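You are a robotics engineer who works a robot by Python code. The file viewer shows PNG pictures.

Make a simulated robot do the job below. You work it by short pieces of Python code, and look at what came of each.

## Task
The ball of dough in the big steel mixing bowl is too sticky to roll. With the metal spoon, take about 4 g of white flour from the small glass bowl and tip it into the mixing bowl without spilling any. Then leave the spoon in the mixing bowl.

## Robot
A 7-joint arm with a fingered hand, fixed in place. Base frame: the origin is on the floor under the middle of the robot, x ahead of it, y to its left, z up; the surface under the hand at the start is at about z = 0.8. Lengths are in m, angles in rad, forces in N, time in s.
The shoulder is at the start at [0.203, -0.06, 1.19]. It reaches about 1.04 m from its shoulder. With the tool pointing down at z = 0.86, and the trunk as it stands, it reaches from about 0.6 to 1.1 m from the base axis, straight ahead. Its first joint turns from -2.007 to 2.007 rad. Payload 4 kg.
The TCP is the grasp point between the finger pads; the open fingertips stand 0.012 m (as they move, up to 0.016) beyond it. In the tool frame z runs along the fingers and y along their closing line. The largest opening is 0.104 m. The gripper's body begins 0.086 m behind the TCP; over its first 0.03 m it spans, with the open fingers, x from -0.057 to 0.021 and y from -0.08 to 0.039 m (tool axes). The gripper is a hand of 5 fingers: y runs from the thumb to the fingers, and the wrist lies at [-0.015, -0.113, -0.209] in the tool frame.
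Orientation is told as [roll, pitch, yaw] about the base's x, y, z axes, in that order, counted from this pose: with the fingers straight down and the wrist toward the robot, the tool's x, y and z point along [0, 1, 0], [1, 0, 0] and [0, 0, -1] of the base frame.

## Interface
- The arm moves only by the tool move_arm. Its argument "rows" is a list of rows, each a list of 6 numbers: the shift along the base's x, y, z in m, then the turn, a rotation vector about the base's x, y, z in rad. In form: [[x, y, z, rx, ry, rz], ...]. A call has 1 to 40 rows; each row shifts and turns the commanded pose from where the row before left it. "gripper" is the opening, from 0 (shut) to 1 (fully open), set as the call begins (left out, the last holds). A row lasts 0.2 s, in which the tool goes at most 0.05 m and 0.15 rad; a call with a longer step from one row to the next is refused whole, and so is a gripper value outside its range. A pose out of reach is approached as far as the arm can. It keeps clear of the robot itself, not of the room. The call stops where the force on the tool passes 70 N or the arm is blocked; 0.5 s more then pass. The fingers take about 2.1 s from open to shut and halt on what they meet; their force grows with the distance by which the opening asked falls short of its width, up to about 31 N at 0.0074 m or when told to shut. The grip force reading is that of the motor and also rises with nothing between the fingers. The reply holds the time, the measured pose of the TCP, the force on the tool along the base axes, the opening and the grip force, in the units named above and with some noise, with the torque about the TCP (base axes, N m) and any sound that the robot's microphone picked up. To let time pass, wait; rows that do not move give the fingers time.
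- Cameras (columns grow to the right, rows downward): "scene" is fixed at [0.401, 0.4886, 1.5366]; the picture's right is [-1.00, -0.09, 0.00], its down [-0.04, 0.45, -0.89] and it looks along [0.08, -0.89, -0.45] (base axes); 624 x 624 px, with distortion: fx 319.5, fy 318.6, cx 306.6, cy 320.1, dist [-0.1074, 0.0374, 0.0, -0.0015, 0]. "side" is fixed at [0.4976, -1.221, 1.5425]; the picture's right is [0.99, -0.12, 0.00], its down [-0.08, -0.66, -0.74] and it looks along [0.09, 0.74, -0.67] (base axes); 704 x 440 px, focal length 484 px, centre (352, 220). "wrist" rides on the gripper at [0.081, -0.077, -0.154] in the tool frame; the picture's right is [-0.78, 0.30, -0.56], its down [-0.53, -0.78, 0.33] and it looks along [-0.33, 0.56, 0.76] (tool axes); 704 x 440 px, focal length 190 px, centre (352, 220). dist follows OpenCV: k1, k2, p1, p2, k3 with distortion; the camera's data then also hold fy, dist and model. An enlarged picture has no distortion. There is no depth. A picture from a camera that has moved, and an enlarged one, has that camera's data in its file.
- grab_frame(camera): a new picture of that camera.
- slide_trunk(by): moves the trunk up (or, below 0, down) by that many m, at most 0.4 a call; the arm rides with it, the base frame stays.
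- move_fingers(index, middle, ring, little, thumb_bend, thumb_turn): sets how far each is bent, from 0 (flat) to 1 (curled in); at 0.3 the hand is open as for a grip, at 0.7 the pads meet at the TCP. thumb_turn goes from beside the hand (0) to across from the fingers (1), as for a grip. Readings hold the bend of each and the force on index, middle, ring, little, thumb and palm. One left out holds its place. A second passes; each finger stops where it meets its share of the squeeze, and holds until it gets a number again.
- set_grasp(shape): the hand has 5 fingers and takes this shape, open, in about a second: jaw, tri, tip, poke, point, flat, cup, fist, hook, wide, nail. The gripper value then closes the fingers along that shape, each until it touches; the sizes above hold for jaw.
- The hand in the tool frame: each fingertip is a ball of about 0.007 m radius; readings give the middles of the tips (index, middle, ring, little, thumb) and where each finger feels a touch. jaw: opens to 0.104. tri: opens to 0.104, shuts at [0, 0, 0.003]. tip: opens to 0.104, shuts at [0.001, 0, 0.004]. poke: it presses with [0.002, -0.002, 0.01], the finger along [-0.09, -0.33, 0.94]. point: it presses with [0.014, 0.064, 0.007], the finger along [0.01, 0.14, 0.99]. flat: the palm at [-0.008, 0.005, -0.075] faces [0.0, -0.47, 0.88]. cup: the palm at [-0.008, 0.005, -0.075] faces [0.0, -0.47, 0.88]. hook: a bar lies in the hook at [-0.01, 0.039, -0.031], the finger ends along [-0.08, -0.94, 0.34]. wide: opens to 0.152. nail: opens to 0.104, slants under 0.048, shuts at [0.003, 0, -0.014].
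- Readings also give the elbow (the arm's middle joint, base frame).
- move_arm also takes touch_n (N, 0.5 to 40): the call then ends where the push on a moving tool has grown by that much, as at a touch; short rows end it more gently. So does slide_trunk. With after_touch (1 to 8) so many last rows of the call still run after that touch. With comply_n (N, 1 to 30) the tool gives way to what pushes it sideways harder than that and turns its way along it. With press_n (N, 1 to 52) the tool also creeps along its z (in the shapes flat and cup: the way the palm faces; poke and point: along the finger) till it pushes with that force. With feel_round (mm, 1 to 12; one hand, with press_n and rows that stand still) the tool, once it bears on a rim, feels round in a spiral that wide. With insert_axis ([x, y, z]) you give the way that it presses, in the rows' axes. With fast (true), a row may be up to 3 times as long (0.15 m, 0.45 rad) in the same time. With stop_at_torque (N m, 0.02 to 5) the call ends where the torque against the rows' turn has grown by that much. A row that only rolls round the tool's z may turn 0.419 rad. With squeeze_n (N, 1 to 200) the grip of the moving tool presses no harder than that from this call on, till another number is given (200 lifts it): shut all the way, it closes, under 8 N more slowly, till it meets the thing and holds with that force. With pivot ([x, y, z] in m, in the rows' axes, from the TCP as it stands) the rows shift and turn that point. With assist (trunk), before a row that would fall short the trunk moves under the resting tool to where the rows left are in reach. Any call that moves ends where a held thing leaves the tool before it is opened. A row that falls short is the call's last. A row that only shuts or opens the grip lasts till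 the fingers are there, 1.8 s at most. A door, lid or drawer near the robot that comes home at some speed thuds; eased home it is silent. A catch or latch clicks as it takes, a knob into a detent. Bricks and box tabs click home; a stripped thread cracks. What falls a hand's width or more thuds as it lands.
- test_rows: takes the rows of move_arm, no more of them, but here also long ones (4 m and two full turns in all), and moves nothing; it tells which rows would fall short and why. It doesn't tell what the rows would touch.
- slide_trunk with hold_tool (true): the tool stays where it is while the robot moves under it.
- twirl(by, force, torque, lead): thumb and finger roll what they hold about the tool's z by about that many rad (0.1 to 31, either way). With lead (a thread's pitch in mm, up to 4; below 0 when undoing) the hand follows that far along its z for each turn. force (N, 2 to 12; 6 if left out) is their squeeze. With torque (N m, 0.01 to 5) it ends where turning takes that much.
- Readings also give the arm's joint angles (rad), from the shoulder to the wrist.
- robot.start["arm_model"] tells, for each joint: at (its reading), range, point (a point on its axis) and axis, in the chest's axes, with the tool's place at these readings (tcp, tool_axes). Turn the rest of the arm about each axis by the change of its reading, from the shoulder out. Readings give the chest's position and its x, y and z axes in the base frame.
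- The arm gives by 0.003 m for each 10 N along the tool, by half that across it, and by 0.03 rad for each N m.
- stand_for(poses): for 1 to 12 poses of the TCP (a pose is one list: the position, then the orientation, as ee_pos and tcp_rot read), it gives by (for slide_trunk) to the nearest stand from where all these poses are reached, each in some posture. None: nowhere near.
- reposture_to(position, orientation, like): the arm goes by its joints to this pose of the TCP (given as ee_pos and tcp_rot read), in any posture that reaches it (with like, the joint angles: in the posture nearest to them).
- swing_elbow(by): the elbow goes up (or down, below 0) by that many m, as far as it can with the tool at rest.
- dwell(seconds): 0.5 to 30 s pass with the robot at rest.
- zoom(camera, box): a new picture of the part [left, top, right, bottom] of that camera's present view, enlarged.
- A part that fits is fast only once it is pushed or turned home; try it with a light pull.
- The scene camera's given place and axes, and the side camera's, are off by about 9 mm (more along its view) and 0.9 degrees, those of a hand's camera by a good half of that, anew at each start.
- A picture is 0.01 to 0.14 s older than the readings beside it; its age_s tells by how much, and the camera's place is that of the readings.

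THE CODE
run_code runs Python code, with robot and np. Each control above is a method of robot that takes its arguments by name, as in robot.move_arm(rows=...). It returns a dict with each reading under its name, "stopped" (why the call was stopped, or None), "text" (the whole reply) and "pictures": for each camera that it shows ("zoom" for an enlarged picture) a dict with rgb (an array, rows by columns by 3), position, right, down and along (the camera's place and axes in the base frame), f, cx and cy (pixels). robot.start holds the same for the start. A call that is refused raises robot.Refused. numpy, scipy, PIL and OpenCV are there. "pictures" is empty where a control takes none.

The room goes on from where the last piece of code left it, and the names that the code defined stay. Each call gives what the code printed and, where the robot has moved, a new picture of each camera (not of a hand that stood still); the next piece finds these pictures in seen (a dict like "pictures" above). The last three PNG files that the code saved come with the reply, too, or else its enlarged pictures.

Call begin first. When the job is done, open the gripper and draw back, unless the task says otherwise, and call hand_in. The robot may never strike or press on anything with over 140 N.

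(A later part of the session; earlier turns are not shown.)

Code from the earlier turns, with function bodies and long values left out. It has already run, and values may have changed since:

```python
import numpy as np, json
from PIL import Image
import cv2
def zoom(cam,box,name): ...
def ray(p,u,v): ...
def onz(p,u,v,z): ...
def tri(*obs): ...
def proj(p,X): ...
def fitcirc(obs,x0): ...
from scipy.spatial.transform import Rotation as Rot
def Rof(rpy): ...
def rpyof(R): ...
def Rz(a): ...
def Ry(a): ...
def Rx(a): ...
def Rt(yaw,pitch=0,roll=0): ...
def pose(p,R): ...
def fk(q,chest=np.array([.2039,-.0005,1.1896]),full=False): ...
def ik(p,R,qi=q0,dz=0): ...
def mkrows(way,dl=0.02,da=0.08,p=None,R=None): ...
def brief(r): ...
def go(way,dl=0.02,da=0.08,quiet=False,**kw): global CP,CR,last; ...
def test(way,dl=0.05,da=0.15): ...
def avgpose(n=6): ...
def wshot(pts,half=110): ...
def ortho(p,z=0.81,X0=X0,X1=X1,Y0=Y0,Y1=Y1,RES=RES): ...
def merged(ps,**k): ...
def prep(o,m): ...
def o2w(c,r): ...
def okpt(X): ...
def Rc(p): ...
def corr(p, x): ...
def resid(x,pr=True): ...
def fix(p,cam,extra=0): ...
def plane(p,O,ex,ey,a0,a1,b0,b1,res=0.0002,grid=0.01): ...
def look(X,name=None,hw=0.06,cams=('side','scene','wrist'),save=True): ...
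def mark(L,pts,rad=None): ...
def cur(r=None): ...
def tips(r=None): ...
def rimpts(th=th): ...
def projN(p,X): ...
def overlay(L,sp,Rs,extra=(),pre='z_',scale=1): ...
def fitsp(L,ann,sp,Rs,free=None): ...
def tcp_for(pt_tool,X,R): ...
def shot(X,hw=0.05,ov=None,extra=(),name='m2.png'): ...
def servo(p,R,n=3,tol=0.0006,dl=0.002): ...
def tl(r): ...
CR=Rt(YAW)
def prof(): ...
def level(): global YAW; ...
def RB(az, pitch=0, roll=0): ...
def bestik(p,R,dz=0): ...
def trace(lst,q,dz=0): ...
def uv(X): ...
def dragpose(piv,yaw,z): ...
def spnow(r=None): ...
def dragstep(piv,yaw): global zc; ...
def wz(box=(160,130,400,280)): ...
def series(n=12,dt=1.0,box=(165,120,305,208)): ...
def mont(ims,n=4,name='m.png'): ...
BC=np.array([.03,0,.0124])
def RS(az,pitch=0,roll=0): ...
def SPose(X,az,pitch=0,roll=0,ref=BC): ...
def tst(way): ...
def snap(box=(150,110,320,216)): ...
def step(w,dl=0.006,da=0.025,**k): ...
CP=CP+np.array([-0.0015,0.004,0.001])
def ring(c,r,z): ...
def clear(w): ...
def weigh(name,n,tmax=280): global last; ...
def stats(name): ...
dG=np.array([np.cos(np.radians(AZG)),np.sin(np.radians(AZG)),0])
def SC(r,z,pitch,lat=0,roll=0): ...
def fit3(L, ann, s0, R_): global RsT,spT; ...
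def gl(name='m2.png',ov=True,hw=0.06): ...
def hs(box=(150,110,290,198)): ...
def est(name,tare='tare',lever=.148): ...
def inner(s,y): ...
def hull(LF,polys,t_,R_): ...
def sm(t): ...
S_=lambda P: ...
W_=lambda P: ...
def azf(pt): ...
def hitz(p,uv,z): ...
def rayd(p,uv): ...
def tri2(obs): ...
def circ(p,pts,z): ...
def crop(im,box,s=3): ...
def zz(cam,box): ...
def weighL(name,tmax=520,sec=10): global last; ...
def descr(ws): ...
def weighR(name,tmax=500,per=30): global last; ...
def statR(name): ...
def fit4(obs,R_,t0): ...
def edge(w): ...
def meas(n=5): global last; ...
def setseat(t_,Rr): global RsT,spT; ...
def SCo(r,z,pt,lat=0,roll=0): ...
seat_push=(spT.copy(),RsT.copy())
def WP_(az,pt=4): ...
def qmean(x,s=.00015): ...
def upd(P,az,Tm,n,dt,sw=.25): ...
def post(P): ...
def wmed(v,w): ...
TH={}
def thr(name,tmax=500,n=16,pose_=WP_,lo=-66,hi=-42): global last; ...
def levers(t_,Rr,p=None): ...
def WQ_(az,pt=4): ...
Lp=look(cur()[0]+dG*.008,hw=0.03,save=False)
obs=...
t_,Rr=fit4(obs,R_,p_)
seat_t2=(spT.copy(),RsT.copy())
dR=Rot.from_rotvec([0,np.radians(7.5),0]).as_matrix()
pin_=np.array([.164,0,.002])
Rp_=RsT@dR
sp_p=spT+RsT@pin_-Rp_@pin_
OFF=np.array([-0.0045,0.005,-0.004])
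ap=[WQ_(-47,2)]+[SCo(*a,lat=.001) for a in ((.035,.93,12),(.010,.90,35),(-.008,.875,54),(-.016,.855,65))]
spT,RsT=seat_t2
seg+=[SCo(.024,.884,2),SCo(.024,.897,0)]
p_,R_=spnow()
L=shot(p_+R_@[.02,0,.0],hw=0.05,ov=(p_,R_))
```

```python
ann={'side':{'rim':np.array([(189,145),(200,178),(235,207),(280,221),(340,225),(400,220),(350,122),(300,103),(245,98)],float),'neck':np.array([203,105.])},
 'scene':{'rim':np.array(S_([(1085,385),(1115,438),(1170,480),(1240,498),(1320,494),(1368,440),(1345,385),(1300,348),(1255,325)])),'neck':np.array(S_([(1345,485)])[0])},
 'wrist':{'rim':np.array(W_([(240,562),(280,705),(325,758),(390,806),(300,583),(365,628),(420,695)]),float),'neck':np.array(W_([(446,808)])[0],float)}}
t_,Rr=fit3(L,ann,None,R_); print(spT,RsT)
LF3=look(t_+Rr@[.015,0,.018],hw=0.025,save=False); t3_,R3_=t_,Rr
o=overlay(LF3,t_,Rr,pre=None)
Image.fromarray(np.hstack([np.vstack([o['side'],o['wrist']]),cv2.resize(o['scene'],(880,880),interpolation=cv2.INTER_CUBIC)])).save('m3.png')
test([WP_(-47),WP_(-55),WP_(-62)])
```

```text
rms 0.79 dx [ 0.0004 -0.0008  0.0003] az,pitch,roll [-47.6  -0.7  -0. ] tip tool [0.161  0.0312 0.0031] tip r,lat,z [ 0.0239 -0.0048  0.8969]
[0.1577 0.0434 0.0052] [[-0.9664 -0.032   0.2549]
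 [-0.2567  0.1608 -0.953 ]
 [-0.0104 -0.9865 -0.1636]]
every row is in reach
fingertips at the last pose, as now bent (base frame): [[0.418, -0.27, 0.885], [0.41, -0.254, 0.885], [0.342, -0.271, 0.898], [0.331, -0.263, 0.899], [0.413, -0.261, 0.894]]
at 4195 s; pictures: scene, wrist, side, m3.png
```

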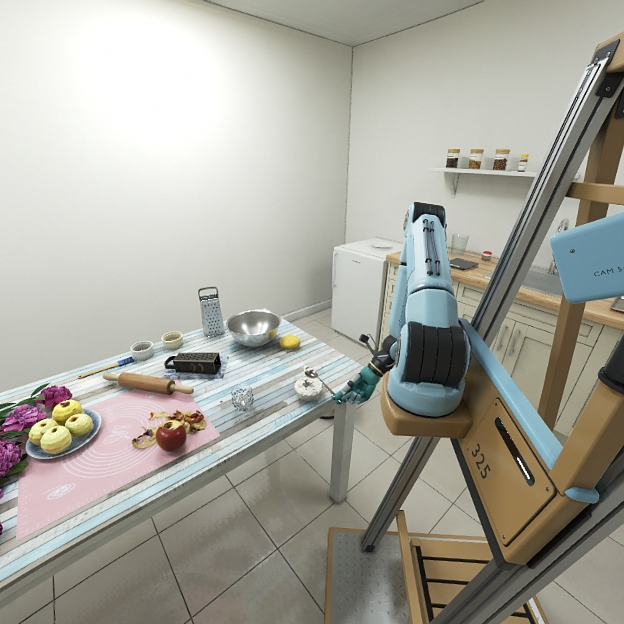

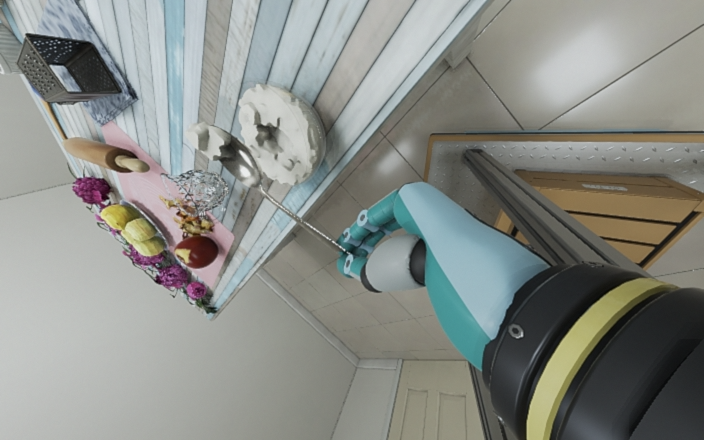

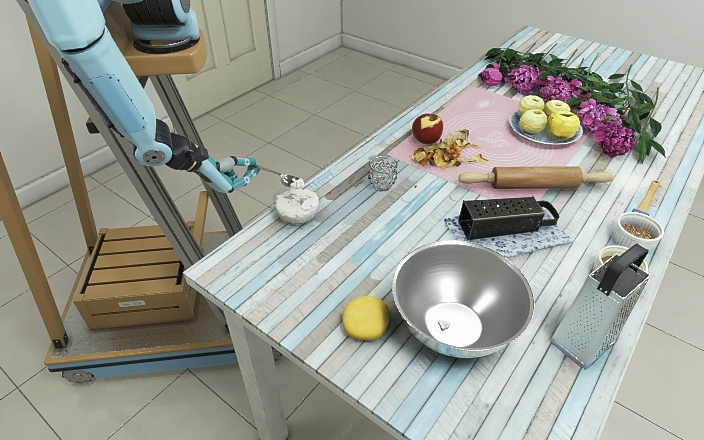

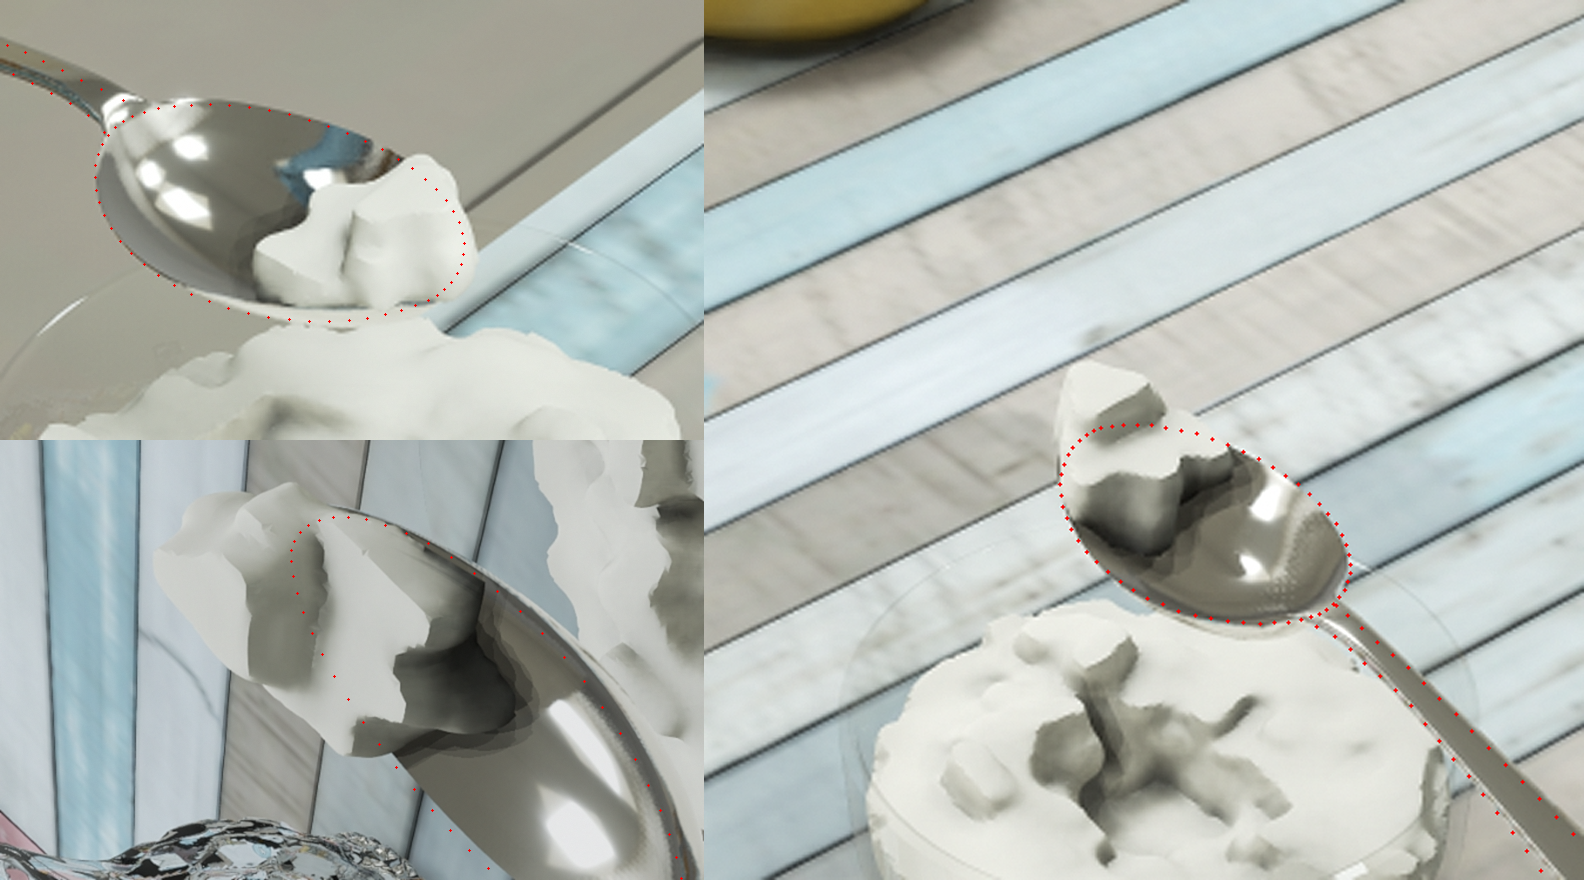

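```python
polys3={'side':[(255,290),(255,250),(275,232),(305,222),(315,192),(340,183),(370,184),(400,165),(420,154),(440,163),(456,183),(462,210),(478,255),(470,290),(440,315),(380,335),(310,335),(270,320)],
'scene':S_([(1056,430),(1063,378),(1085,360),(1130,371),(1152,380),(1167,408),(1200,418),(1225,432),(1235,450),(1228,475),(1195,497),(1178,520),(1168,548),(1145,555),(1100,540),(1070,518),(1060,480)]),
'wrist':W_([(290,483),(255,495),(210,493),(185,515),(155,555),(165,595),(215,650),(250,682),(280,695),(315,730),(345,755),(390,752),(440,732),(490,733),(515,712),(505,680),(480,640),(482,600),(490,575),(430,535),(350,505),(315,500)])}
V3=hull(LF3,polys3,t3_,R3_)
r=go([WP_(-48)],dl=.003,da=.015)
SN=[snap()]
Mg=np.arange(.040,.0545,.0001)
thr('l3',tmax=480,lo=-62,hi=-40)
SN.append(snap());Image.fromarray(np.hstack(SN)).save('m3.png')
p_,R_=spnow();L=shot(p_+R_@BC,hw=0.06,ov=(p_,R_))
Lp=look(cur()[0]+dG*.008,hw=0.03,save=False);o=overlay(Lp,*spnow(),pre=None)
Image.fromarray(np.hstack([np.vstack([o['side'],o['wrist']]),cv2.resize(o['scene'],(880,880),interpolation=cv2.INTER_CUBIC)])).save('m1.png')
D=np.array(TH['l3']['D']);print(D[np.argsort(D[:,1])][:,[0,1,2,4,5,7]].round(4));print(D[:,4:8].mean(0),D[:,1].mean(),cur()[0]-CP)
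```

```text
hull ml 8.606625 centroid [ 0.0123 -0.0001  0.0154] min [-0.0005 -0.017   0.003 ] max [0.026  0.017  0.0295]
t 4196.4 pos [0.3855, -0.2832, 0.8889] rot [0.913, 1.295, -1.481] F [0.6, 0.4, 0.4] T [-0.02, 0.03, 0.0] w 0.0001 ff [6.8, 3.2, 0.0, 0.0, 9.8, 0.0] stopped None
   > touch: [[0.0098, 0.001, 0.0028], [-0.008, -0.0025, 0.0031], -, -, [0.0004, -0.0028, 0.0031]]
   > joints allow a turn about the tool's z of: [3.491, -1.047]
  err [-0.0031  0.0057 -0.0037] [ 0.006  0.009 -0.   ] q [1.623, 0.96, 0.101, 2.428, 1.278, 0.604, -0.611]
10 4269.9 [0.0474 0.001  2.5626 1.543 ] [6.9, 2.3, 8.9]
20 4346.6 [0.0476 0.0004 3.1955 0.9648] [6.7, 3.1, 9.4]
30 4425.8 [0.0477 0.0003 3.755  1.2016] [6.8, 2.9, 9.3]
l3 36 [0.0478 0.0003 2.012  1.0082]
[[4434.      -62.      -61.0248    0.0363    0.0338   -0.5688]
 [4386.1     -62.      -60.9223    0.0369    0.0269   -0.425 ]
 [4402.8     -62.      -61.128     0.035     0.0206   -0.5   ]
 [4449.      -62.      -61.1484    0.0344    0.0225   -0.725 ]
 [4464.7     -62.      -61.21      0.0463    0.02     -0.225 ]
 [4418.2     -61.6176  -60.9603    0.0356    0.025    -0.4562]
 [4369.1     -61.3917  -60.6873    0.0419    0.035    -0.3188]
 [4354.      -61.3174  -60.7538    0.0375    0.03     -0.425 ]
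 [4324.3     -60.9683  -60.8089    0.0488    0.0169   -0.425 ]
 [4277.6     -60.5415  -60.543     0.0331    0.0181   -0.5   ]
 [4307.7     -60.3388  -60.2401    0.0381    0.0338   -0.5625]
 [4339.3     -60.2655  -60.1385    0.0413    0.0356   -0.4562]
 [4262.6     -59.6883  -59.3983    0.0413    0.0275   -0.6188]
 [4292.8     -59.4931  -59.6325    0.0425    0.0375   -0.5   ]
 [4204.      -58.4984  -58.2096    0.0369    0.0188   -0.4438]
 [4247.9     -58.2336  -58.0796    0.0444    0.0312   -0.4813]
 [4233.1     -56.9653  -56.9417    0.0306    0.0306   -0.4438]
 [4218.1     -56.8915  -56.7993    0.0425    0.0281   -0.4875]
 [4441.4     -51.6019  -50.9377    0.035     0.02     -0.5375]
 [4393.5     -51.1908  -50.6554    0.0319    0.0294   -0.4625]
 [4457.4     -51.1631  -50.1456    0.0369    0.04     -0.5688]
 [4361.7     -51.0631  -50.3944    0.04      0.0262   -0.5063]
 [4376.6     -50.9166  -50.1509    0.0363    0.0275   -0.5062]
 [4410.5     -50.895   -49.8984    0.0381    0.0281   -0.4438]
 [4315.      -50.4615  -50.6082    0.0425    0.0231   -0.55  ]
 [4300.2     -50.3682  -50.3977    0.0381    0.0375   -0.3938]
 [4472.4     -50.2019  -49.5782    0.0425    0.0306   -0.5375]
 [4346.6     -50.2019  -50.0438    0.0325    0.0275   -0.4438]
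 [4269.9     -50.1726  -50.1648    0.0356    0.035    -0.6062]
 [4425.8     -49.8321  -49.1827    0.0294    0.0288   -0.5312]
 [4211.4     -49.7937  -49.8836    0.0469    0.0306   -0.4812]
 [4285.2     -49.4615  -49.6202    0.0363    0.0188   -0.4312]
 [4331.9     -49.095   -49.2462    0.0325    0.0312   -0.5312]
 [4255.      -48.5631  -48.6788    0.0244    0.035    -0.7375]
 [4240.4     -47.7726  -47.9852    0.0331    0.0375   -0.4688]
 [4225.5     -45.9166  -46.1889    0.0312    0.0312   -0.4688]]
[ 0.0374  0.0286  0.0002 -0.4936] -55.13561869221332 [-0.0061  0.0043 -0.0036]
at 4472 s; pictures: scene, wrist, side, m3.png, m2.png, m1.png
```

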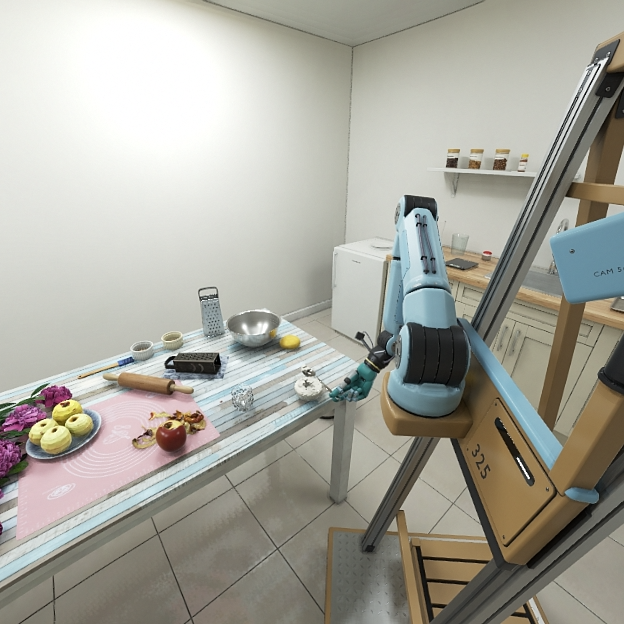

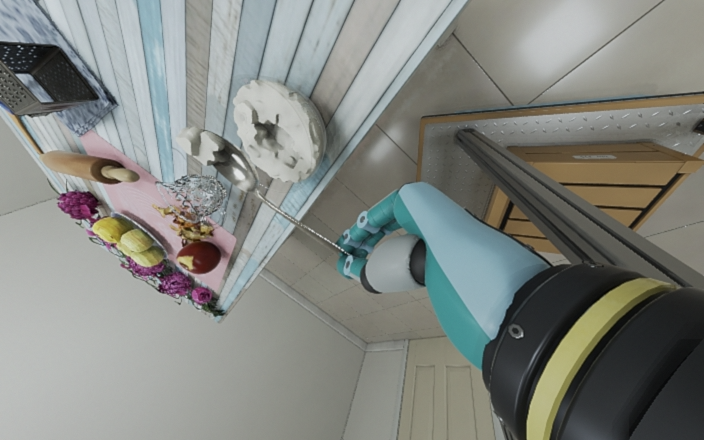

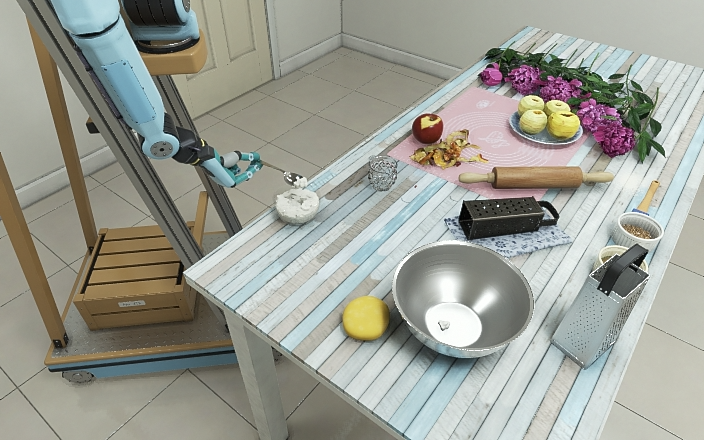

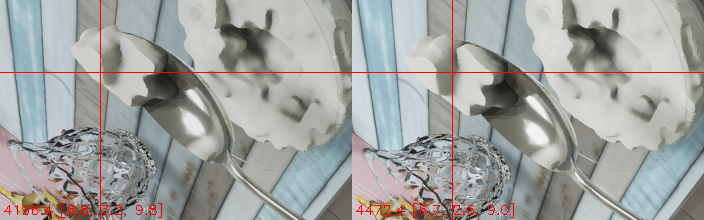

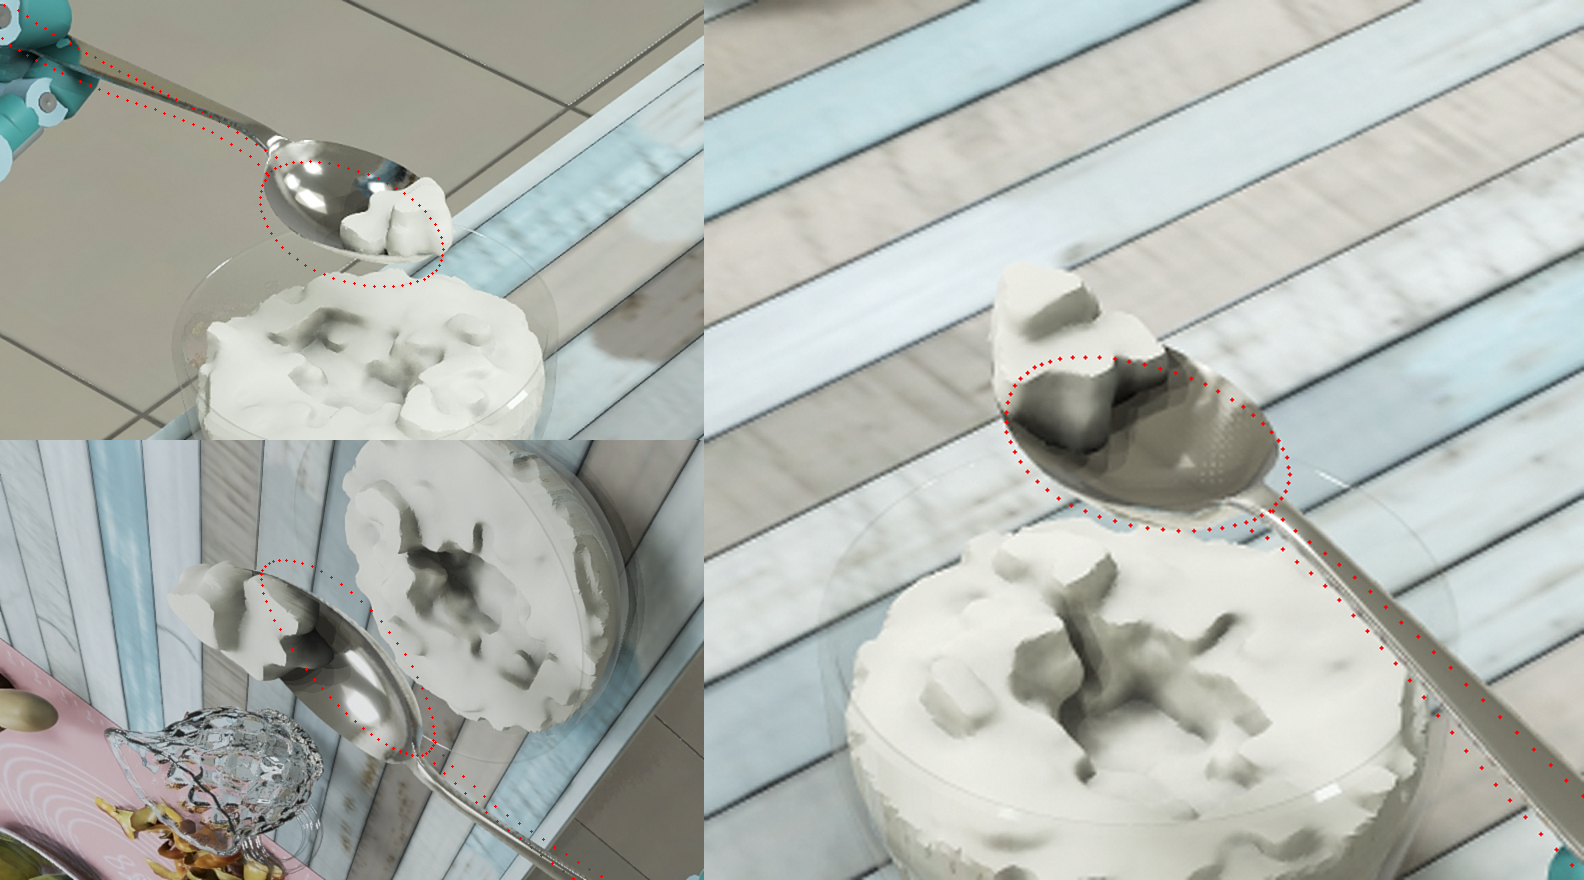

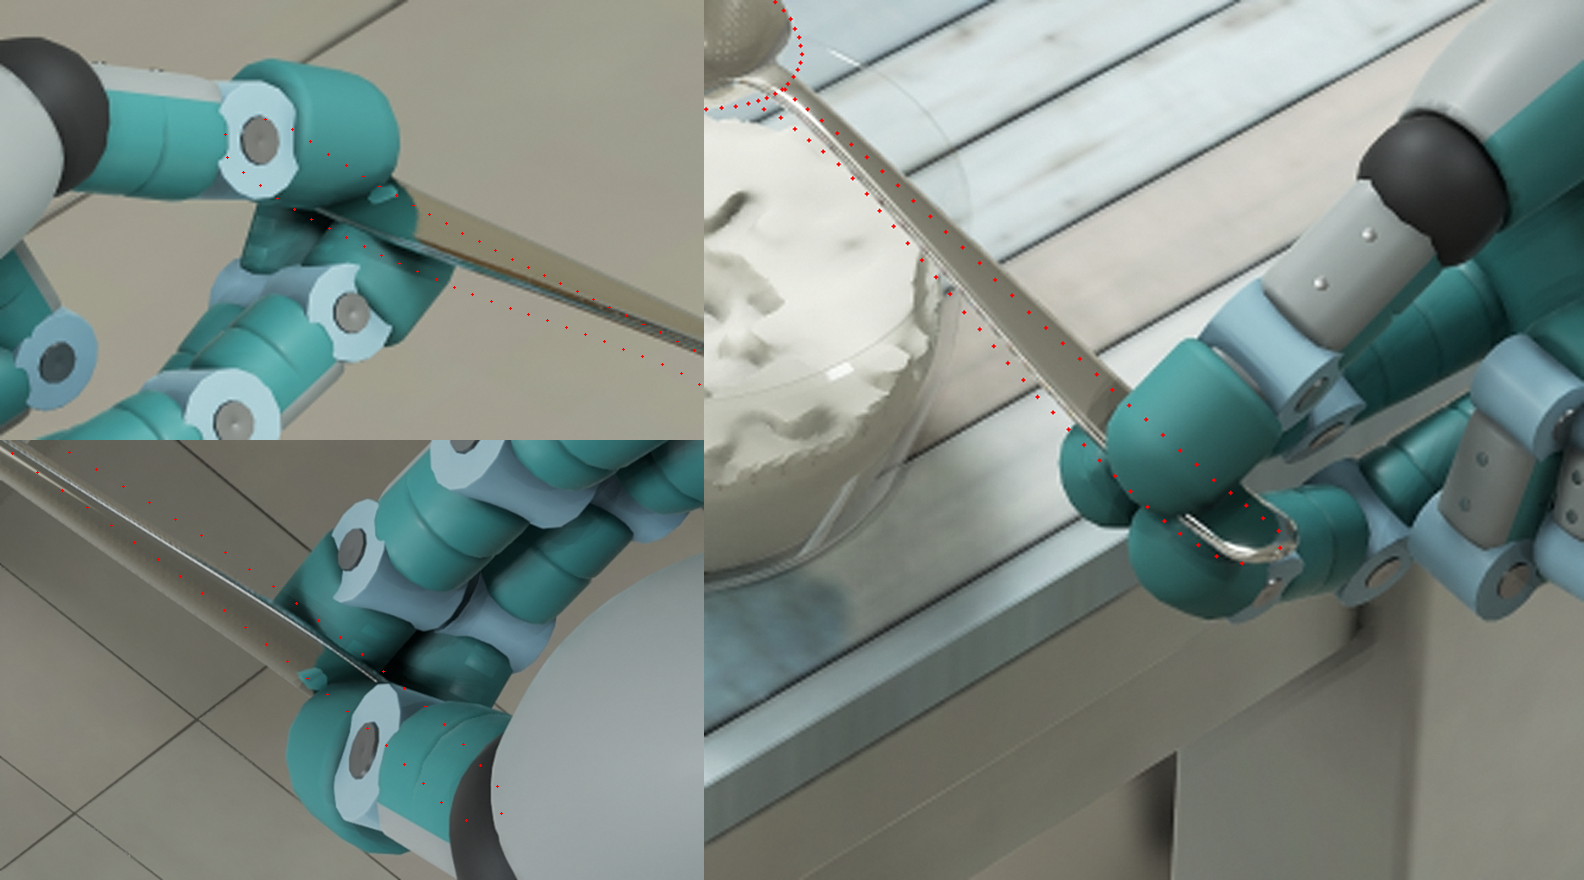

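```python
obs=[(L['side'],{'rim':[(267,180),(280,212),(315,240),(360,255),(410,257),(410,170),(370,150),(320,140)],'neck':(277,143)}),
 (L['scene'],{'rim':S_([(1003,412),(1040,455),(1100,492),(1170,505),(1230,498),(1278,450),(1255,405),(1215,372),(1170,347)]),'neck':S_([(1252,495)])[0]}),
 (L['wrist'],{'rim':W_([(240,568),(282,682),(320,725),(375,757),(300,587),(355,625),(398,675)]),'neck':W_([(418,763)])[0]}),
 (Lp['scene'],{'han':S_([(900,203),(1000,322),(1100,443),(1185,520),(1230,553),(900,175),(1000,268),(1125,385),(1245,487),(1293,525)]),'end':S_([(1285,553)])[0]}),
 (Lp['side'],{'han':[(320,212),(420,254),(520,292),(620,327),(700,355),(410,185),(500,226),(600,274),(680,311)]}),
 (Lp['wrist'],{'han':W_([(100,497),(200,560),(300,622),(380,680),(20,493),(150,582),(300,688)])})]
t_,Rr=fit4(obs,R_,p_); setseat(t_,Rr); print(levers(t_,Rr)); seat_l3=(spT.copy(),RsT.copy())
pm_,Rm_=meas(3);print(pm_-CP,Rot.from_matrix(Rm_@CR.T).as_rotvec())
CR=Rot.from_rotvec([0,0,Rot.from_matrix(Rm_@CR.T).as_rotvec()[2]]).as_matrix()@CR
OFF=pm_-CP
def sidez(X,hw=.03): return cv2.resize(look(X,hw=hw,cams=('side',),save=False)['side']['rgb'],(352,220),interpolation=cv2.INTER_AREA)
FR=[]
for a in ((.020,.885,12),(.014,.875,24),(.010,.868,34),(.006,.863,43),(.003,.859,51)):
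    r=step(SCo(*a),dl=.003,da=.02);last=robot.dwell(seconds=1.5)
    p_,R_=spnow();FR.append(np.vstack([snap(),sidez(p_+R_@[.018,0,.016])]))
Image.fromarray(np.hstack(FR)).save('m3.png')
```

```text
rms 0.75
[0.1598 0.0353 0.0071] [[-0.975, -0.017, 0.221], [-0.22, 0.199, -0.955], [-0.028, -0.98, -0.198]]
az,pitch,roll [-48.2   3.2  -2. ]
index [154.9  -0.7   1.2]
middle [171.8  -0.4  -1. ]
thumb [164.2  -0.4   1.3]
[np.float64(0.0939), np.float64(0.152)]
[-0.0061  0.0043 -0.0036] [0.0154 0.0127 0.0109]
4476.4 err [-5.  5. -3.] q [1.459, 0.885, -0.03, 2.403, 1.063, 0.665, -0.269] ff [6.9, 2.7, 9.1] None
4480.7 err [-7.  4. -3.] q [1.281, 0.827, -0.164, 2.354, 0.857, 0.81, 0.103] ff [6.7, 2.7, 9.1] None
4484.5 err [-6.  5. -3.] q [1.164, 0.801, -0.244, 2.3, 0.733, 0.948, 0.361] ff [6.9, 2.2, 8.7] None
4488.0 err [-6.  5. -4.] q [1.082, 0.799, -0.297, 2.231, 0.641, 1.087, 0.564] ff [6.6, 2.3, 8.7] None
4491.4 err [-7.  5. -2.] q [1.026, 0.817, -0.328, 2.154, 0.578, 1.225, 0.724] ff [6.3, 2.8, 8.8] None
at 4493 s; pictures: scene, wrist, side, m3.png
```

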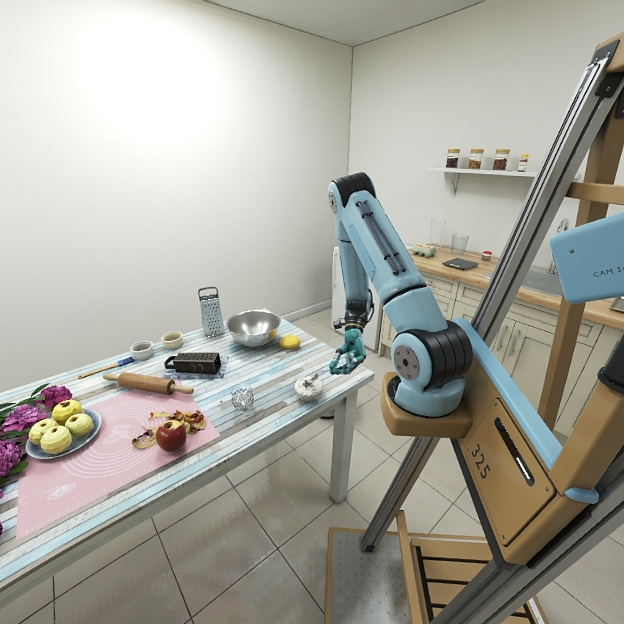

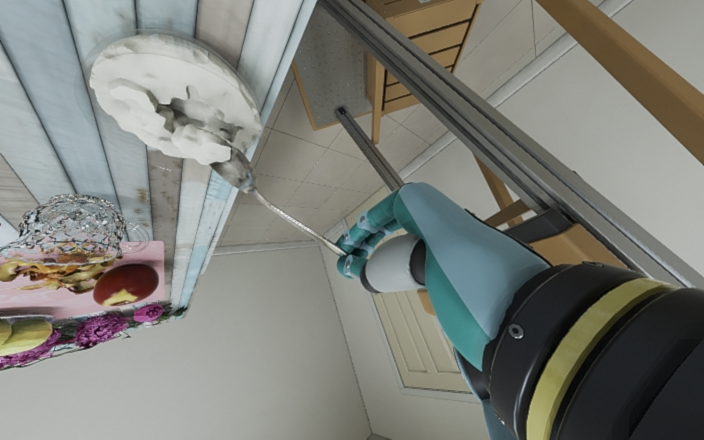

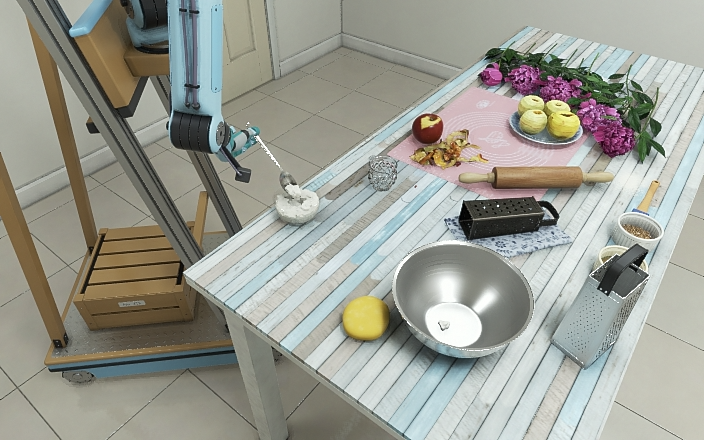

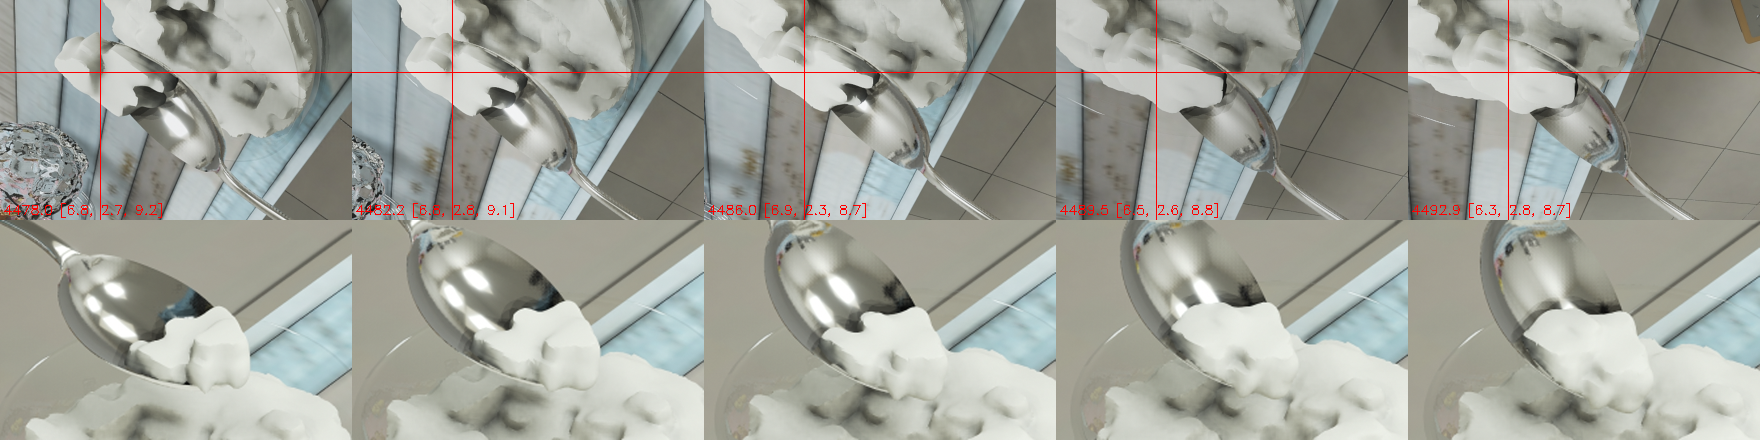

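```python
FR=[]
for a in ((.001,.860,57),(0,.860,62),(-.001,.860,67)):
    r=step(SCo(*a),dl=.003,da=.015);last=robot.dwell(seconds=1.5)
    p_,R_=spnow();FR.append(np.vstack([snap(),sidez(p_+R_@[.018,0,.016])]))
Image.fromarray(np.hstack(FR)).save('m3.png')
L=gl(ov=False)
```

```text
4494.7 err [-6.  4. -2.] q [0.995, 0.833, -0.342, 2.091, 0.539, 1.337, 0.829] ff [6.2, 2.9, 8.8] None
4497.8 err [-8.  4. -4.] q [0.974, 0.852, -0.351, 2.035, 0.518, 1.429, 0.913] ff [6.0, 3.0, 8.7] None
4500.8 err [-7.  5. -3.] q [0.953, 0.873, -0.36, 1.979, 0.499, 1.518, 0.993] ff [5.9, 3.8, 9.4] None
at 4502 s; pictures: scene, wrist, side, m3.png, m2.png
```

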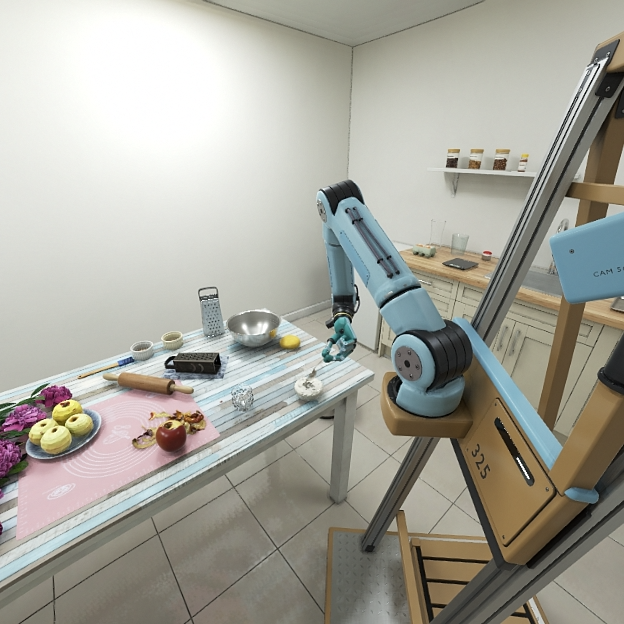

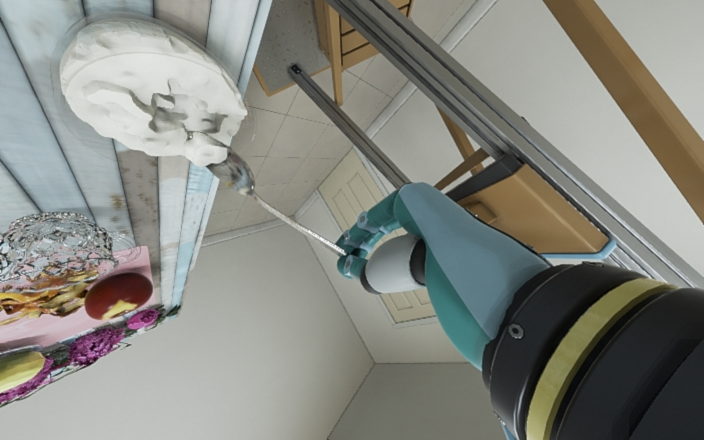

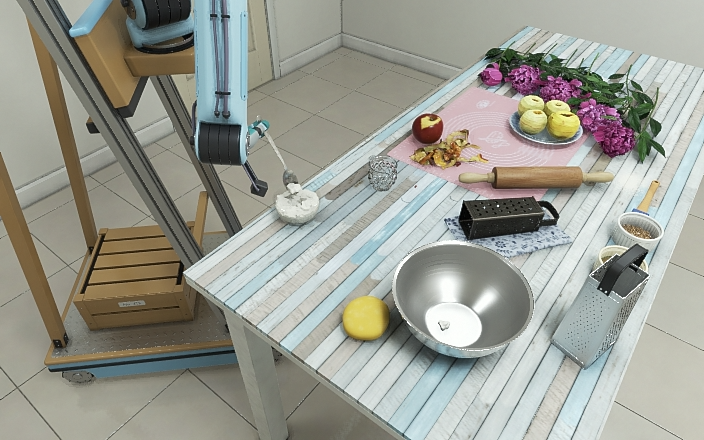

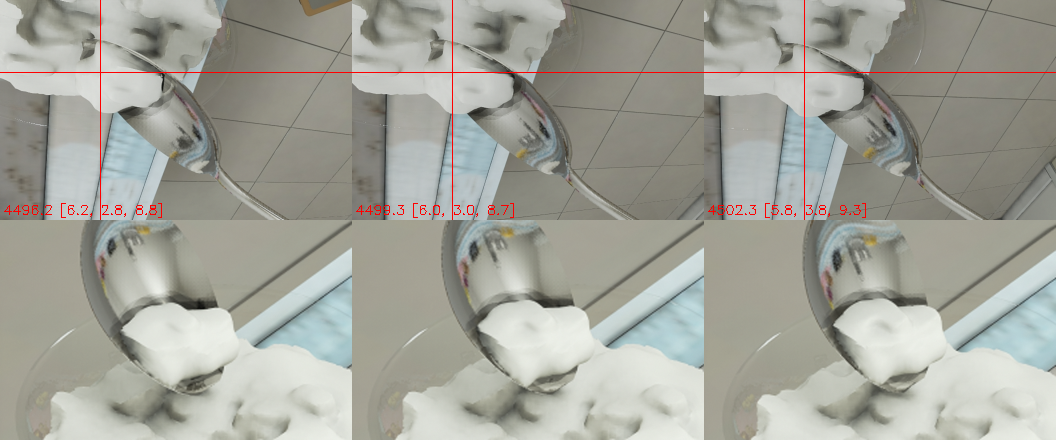

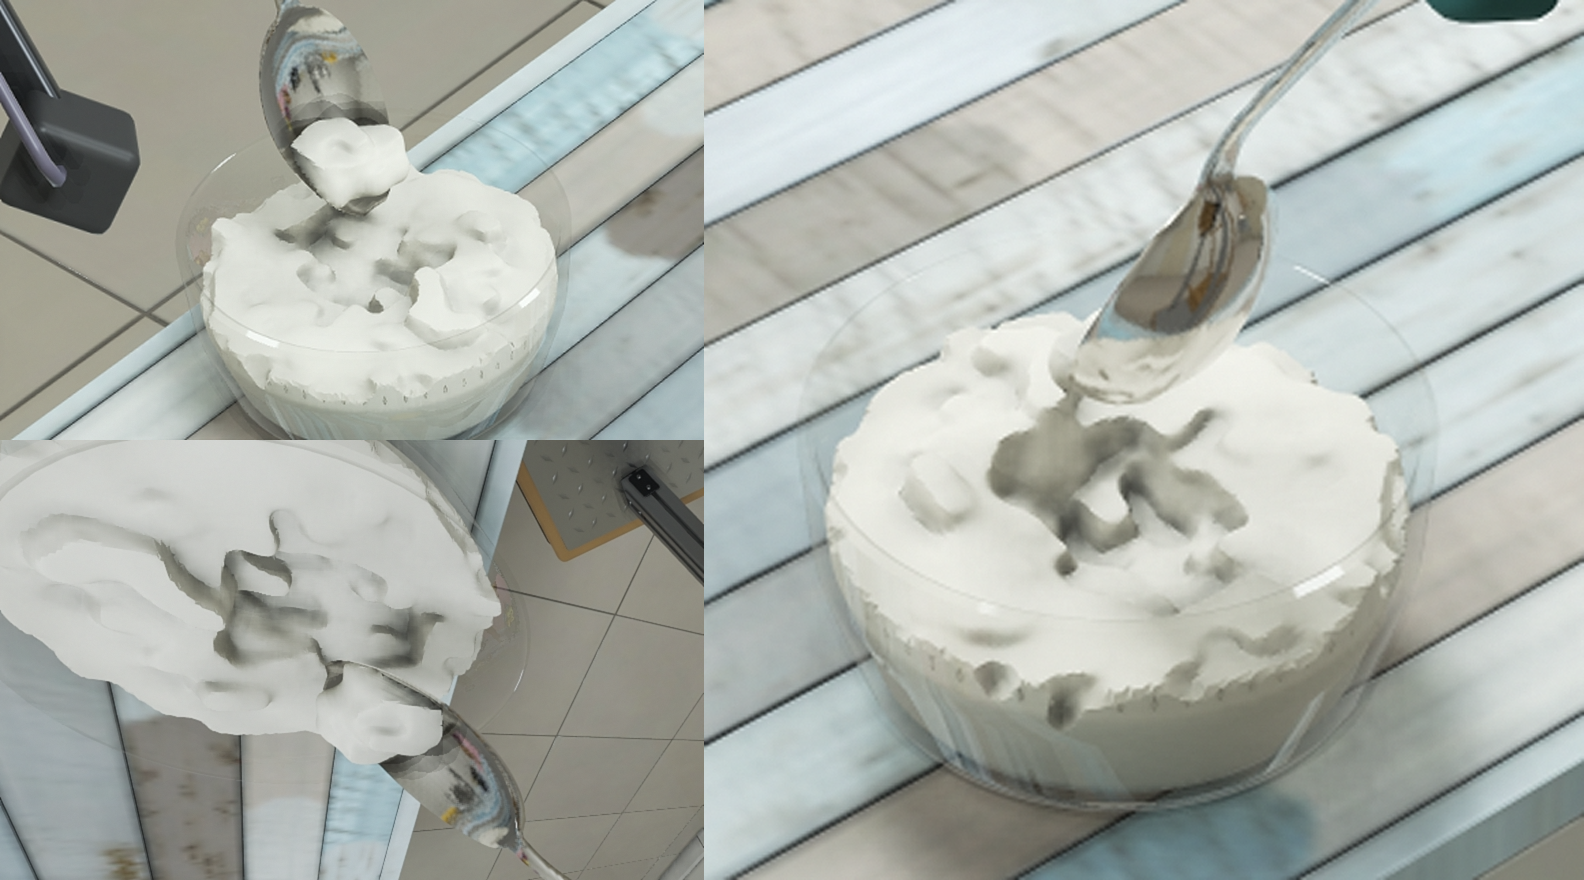

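```python
r=go([SCo(*a) for a in ((.003,.864,51),(.010,.871,34),(.020,.885,12),(.025,.895,2))],dl=.003,da=.02)
last=robot.dwell(seconds=1)
p_,R_=spnow();L4=shot(p_+R_@[.02,0,.0],hw=0.05,ov=(p_,R_),name='m3.png');r4=last
LF4=look(p_+R_@[.015,0,.018],hw=0.025,save=False)
r=go([WP_(-49)],dl=.003,da=.015)
thr('l4',tmax=440,lo=-60.5,hi=-40)
p_,R_=spnow();L=shot(p_+R_@BC,hw=0.06,ov=(p_,R_))
Lp=look(cur()[0]+dG*.008,hw=0.03,save=False);o=overlay(Lp,*spnow(),pre=None)
Image.fromarray(np.hstack([np.vstack([o['side'],o['wrist']]),cv2.resize(o['scene'],(880,880),interpolation=cv2.INTER_CUBIC)])).save('m1.png')
D=np.array(TH['l4']['D']);print(D[np.argsort(D[:,1])][:,[0,1,2,4,5,7]].round(4));print(D[:,4:8].mean(0),D[:,1].mean(),cur()[0]-CP)
```

```text
t 4514.9 pos [0.3755, -0.2849, 0.8807] rot [0.81, 1.275, -1.546] F [-0.3, -0.2, -0.4] T [0.04, 0.05, 0.03] w 0.0001 ff [6.9, 2.4, 0.1, 0.1, 9.0, 0.0] stopped None
   > touch: [[0.0095, -0.0002, 0.003], [-0.0068, -0.0025, 0.0039], -, -, [-0.0002, -0.0035, 0.0017]]
   > joints allow a turn about the tool's z of: [3.491, -1.047]
  err [-0.0067  0.0043 -0.0041] [0.009 0.013 0.005] q [1.606, 0.962, 0.079, 2.416, 1.253, 0.585, -0.616]
t 4517.5 pos [0.3851, -0.2814, 0.8861] rot [0.738, 1.303, -1.682] F [1.1, -0.2, -1.1] T [0.01, 0.01, -0.02] w 0.0001 ff [6.7, 2.5, 0.0, 0.0, 8.8, 0.1] stopped None
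   > touch: [[0.0092, -0.0002, 0.0034], [-0.0064, -0.0027, 0.0036], -, -, [-0.0001, -0.0039, 0.003]]
   > joints allow a turn about the tool's z of: [3.491, -1.047]
  err [-0.0071  0.0046 -0.004 ] [0.013 0.007 0.008] q [1.621, 0.949, 0.112, 2.449, 1.321, 0.562, -0.597]
10 4594.4 [ 0.0476  0.0006 -0.6158  1.0316] [6.9, 2.8, 9.4]
20 4672.8 [0.0478 0.0004 2.6387 1.1009] [6.8, 3.2, 9.4]
30 4755.1 [0.0474 0.0004 1.8172 0.7684] [6.6, 2.4, 8.5]
l4 31 [0.0475 0.0003 2.684  0.6672]
[[4715.8     -60.5     -60.1754    0.0312    0.0269   -0.5625]
 [4732.6     -60.5     -59.9743    0.0406    0.0106   -0.5812]
 [4682.5     -60.5     -60.2774    0.0344    0.0306   -0.5562]
 [4699.      -60.5     -60.1601    0.0375    0.0225   -0.4562]
 [4665.      -60.1118  -59.8188    0.0494    0.0256   -0.4688]
 [4747.8     -60.0655  -60.0178    0.0456    0.0175   -0.2812]
 [4762.5     -59.8683  -59.562     0.0431    0.0444   -0.4438]
 [4571.2     -59.8553  -59.4735    0.0488    0.0144   -0.4625]
 [4631.7     -59.2655  -59.2013    0.04      0.0213   -0.6063]
 [4647.7     -58.8176  -58.6124    0.0406    0.0431   -0.2   ]
 [4616.2     -58.7931  -58.6098    0.0431    0.0312   -0.5188]
 [4540.6     -58.5439  -58.3445    0.04      0.0262   -0.5188]
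 [4586.9     -58.5174  -58.4857    0.0413    0.025    -0.4312]
 [4554.9     -58.3832  -58.0719    0.0375    0.035    -0.5812]
 [4601.6     -57.9683  -57.8886    0.0444    0.0325   -0.5875]
 [4524.4     -57.4424  -57.4201    0.0469    0.035    -0.75  ]
 [4689.9     -50.4726  -50.3251    0.0331    0.0331   -0.4938]
 [4706.6     -50.3019  -50.1515    0.0356    0.0294   -0.6438]
 [4723.1     -50.2321  -50.2938    0.0356    0.0231   -0.4438]
 [4547.8     -49.6682  -49.6063    0.045     0.0275   -0.3625]
 [4755.1     -48.6615  -48.7432    0.0262    0.0331   -0.3188]
 [4672.8     -48.6278  -48.472     0.0288    0.0319   -0.7   ]
 [4579.6     -48.5615  -48.5082    0.04      0.0287   -0.5312]
 [4740.2     -48.3442  -48.4863    0.0288    0.0319   -0.65  ]
 [4655.4     -48.2631  -48.482     0.0331    0.0294   -0.4125]
 [4594.4     -48.0615  -47.9899    0.0438    0.0406   -0.5562]
 [4562.8     -47.995   -47.886     0.0275    0.0325   -0.45  ]
 [4623.9     -47.9639  -47.9492    0.0381    0.0294   -0.5125]
 [4608.9     -47.695   -47.6359    0.0363    0.0256   -0.5188]
 [4639.8     -46.6631  -46.4939    0.0294    0.0312   -0.6437]
 [4532.3     -43.7332  -43.836     0.0256    0.0238   -0.4813]]
[ 0.0378  0.0288 -0.0003 -0.5073] -54.028287552506775 [-0.0059  0.0039 -0.0038]
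at 4763 s; pictures: scene, wrist, side, m3.png, m2.png, m1.png
```

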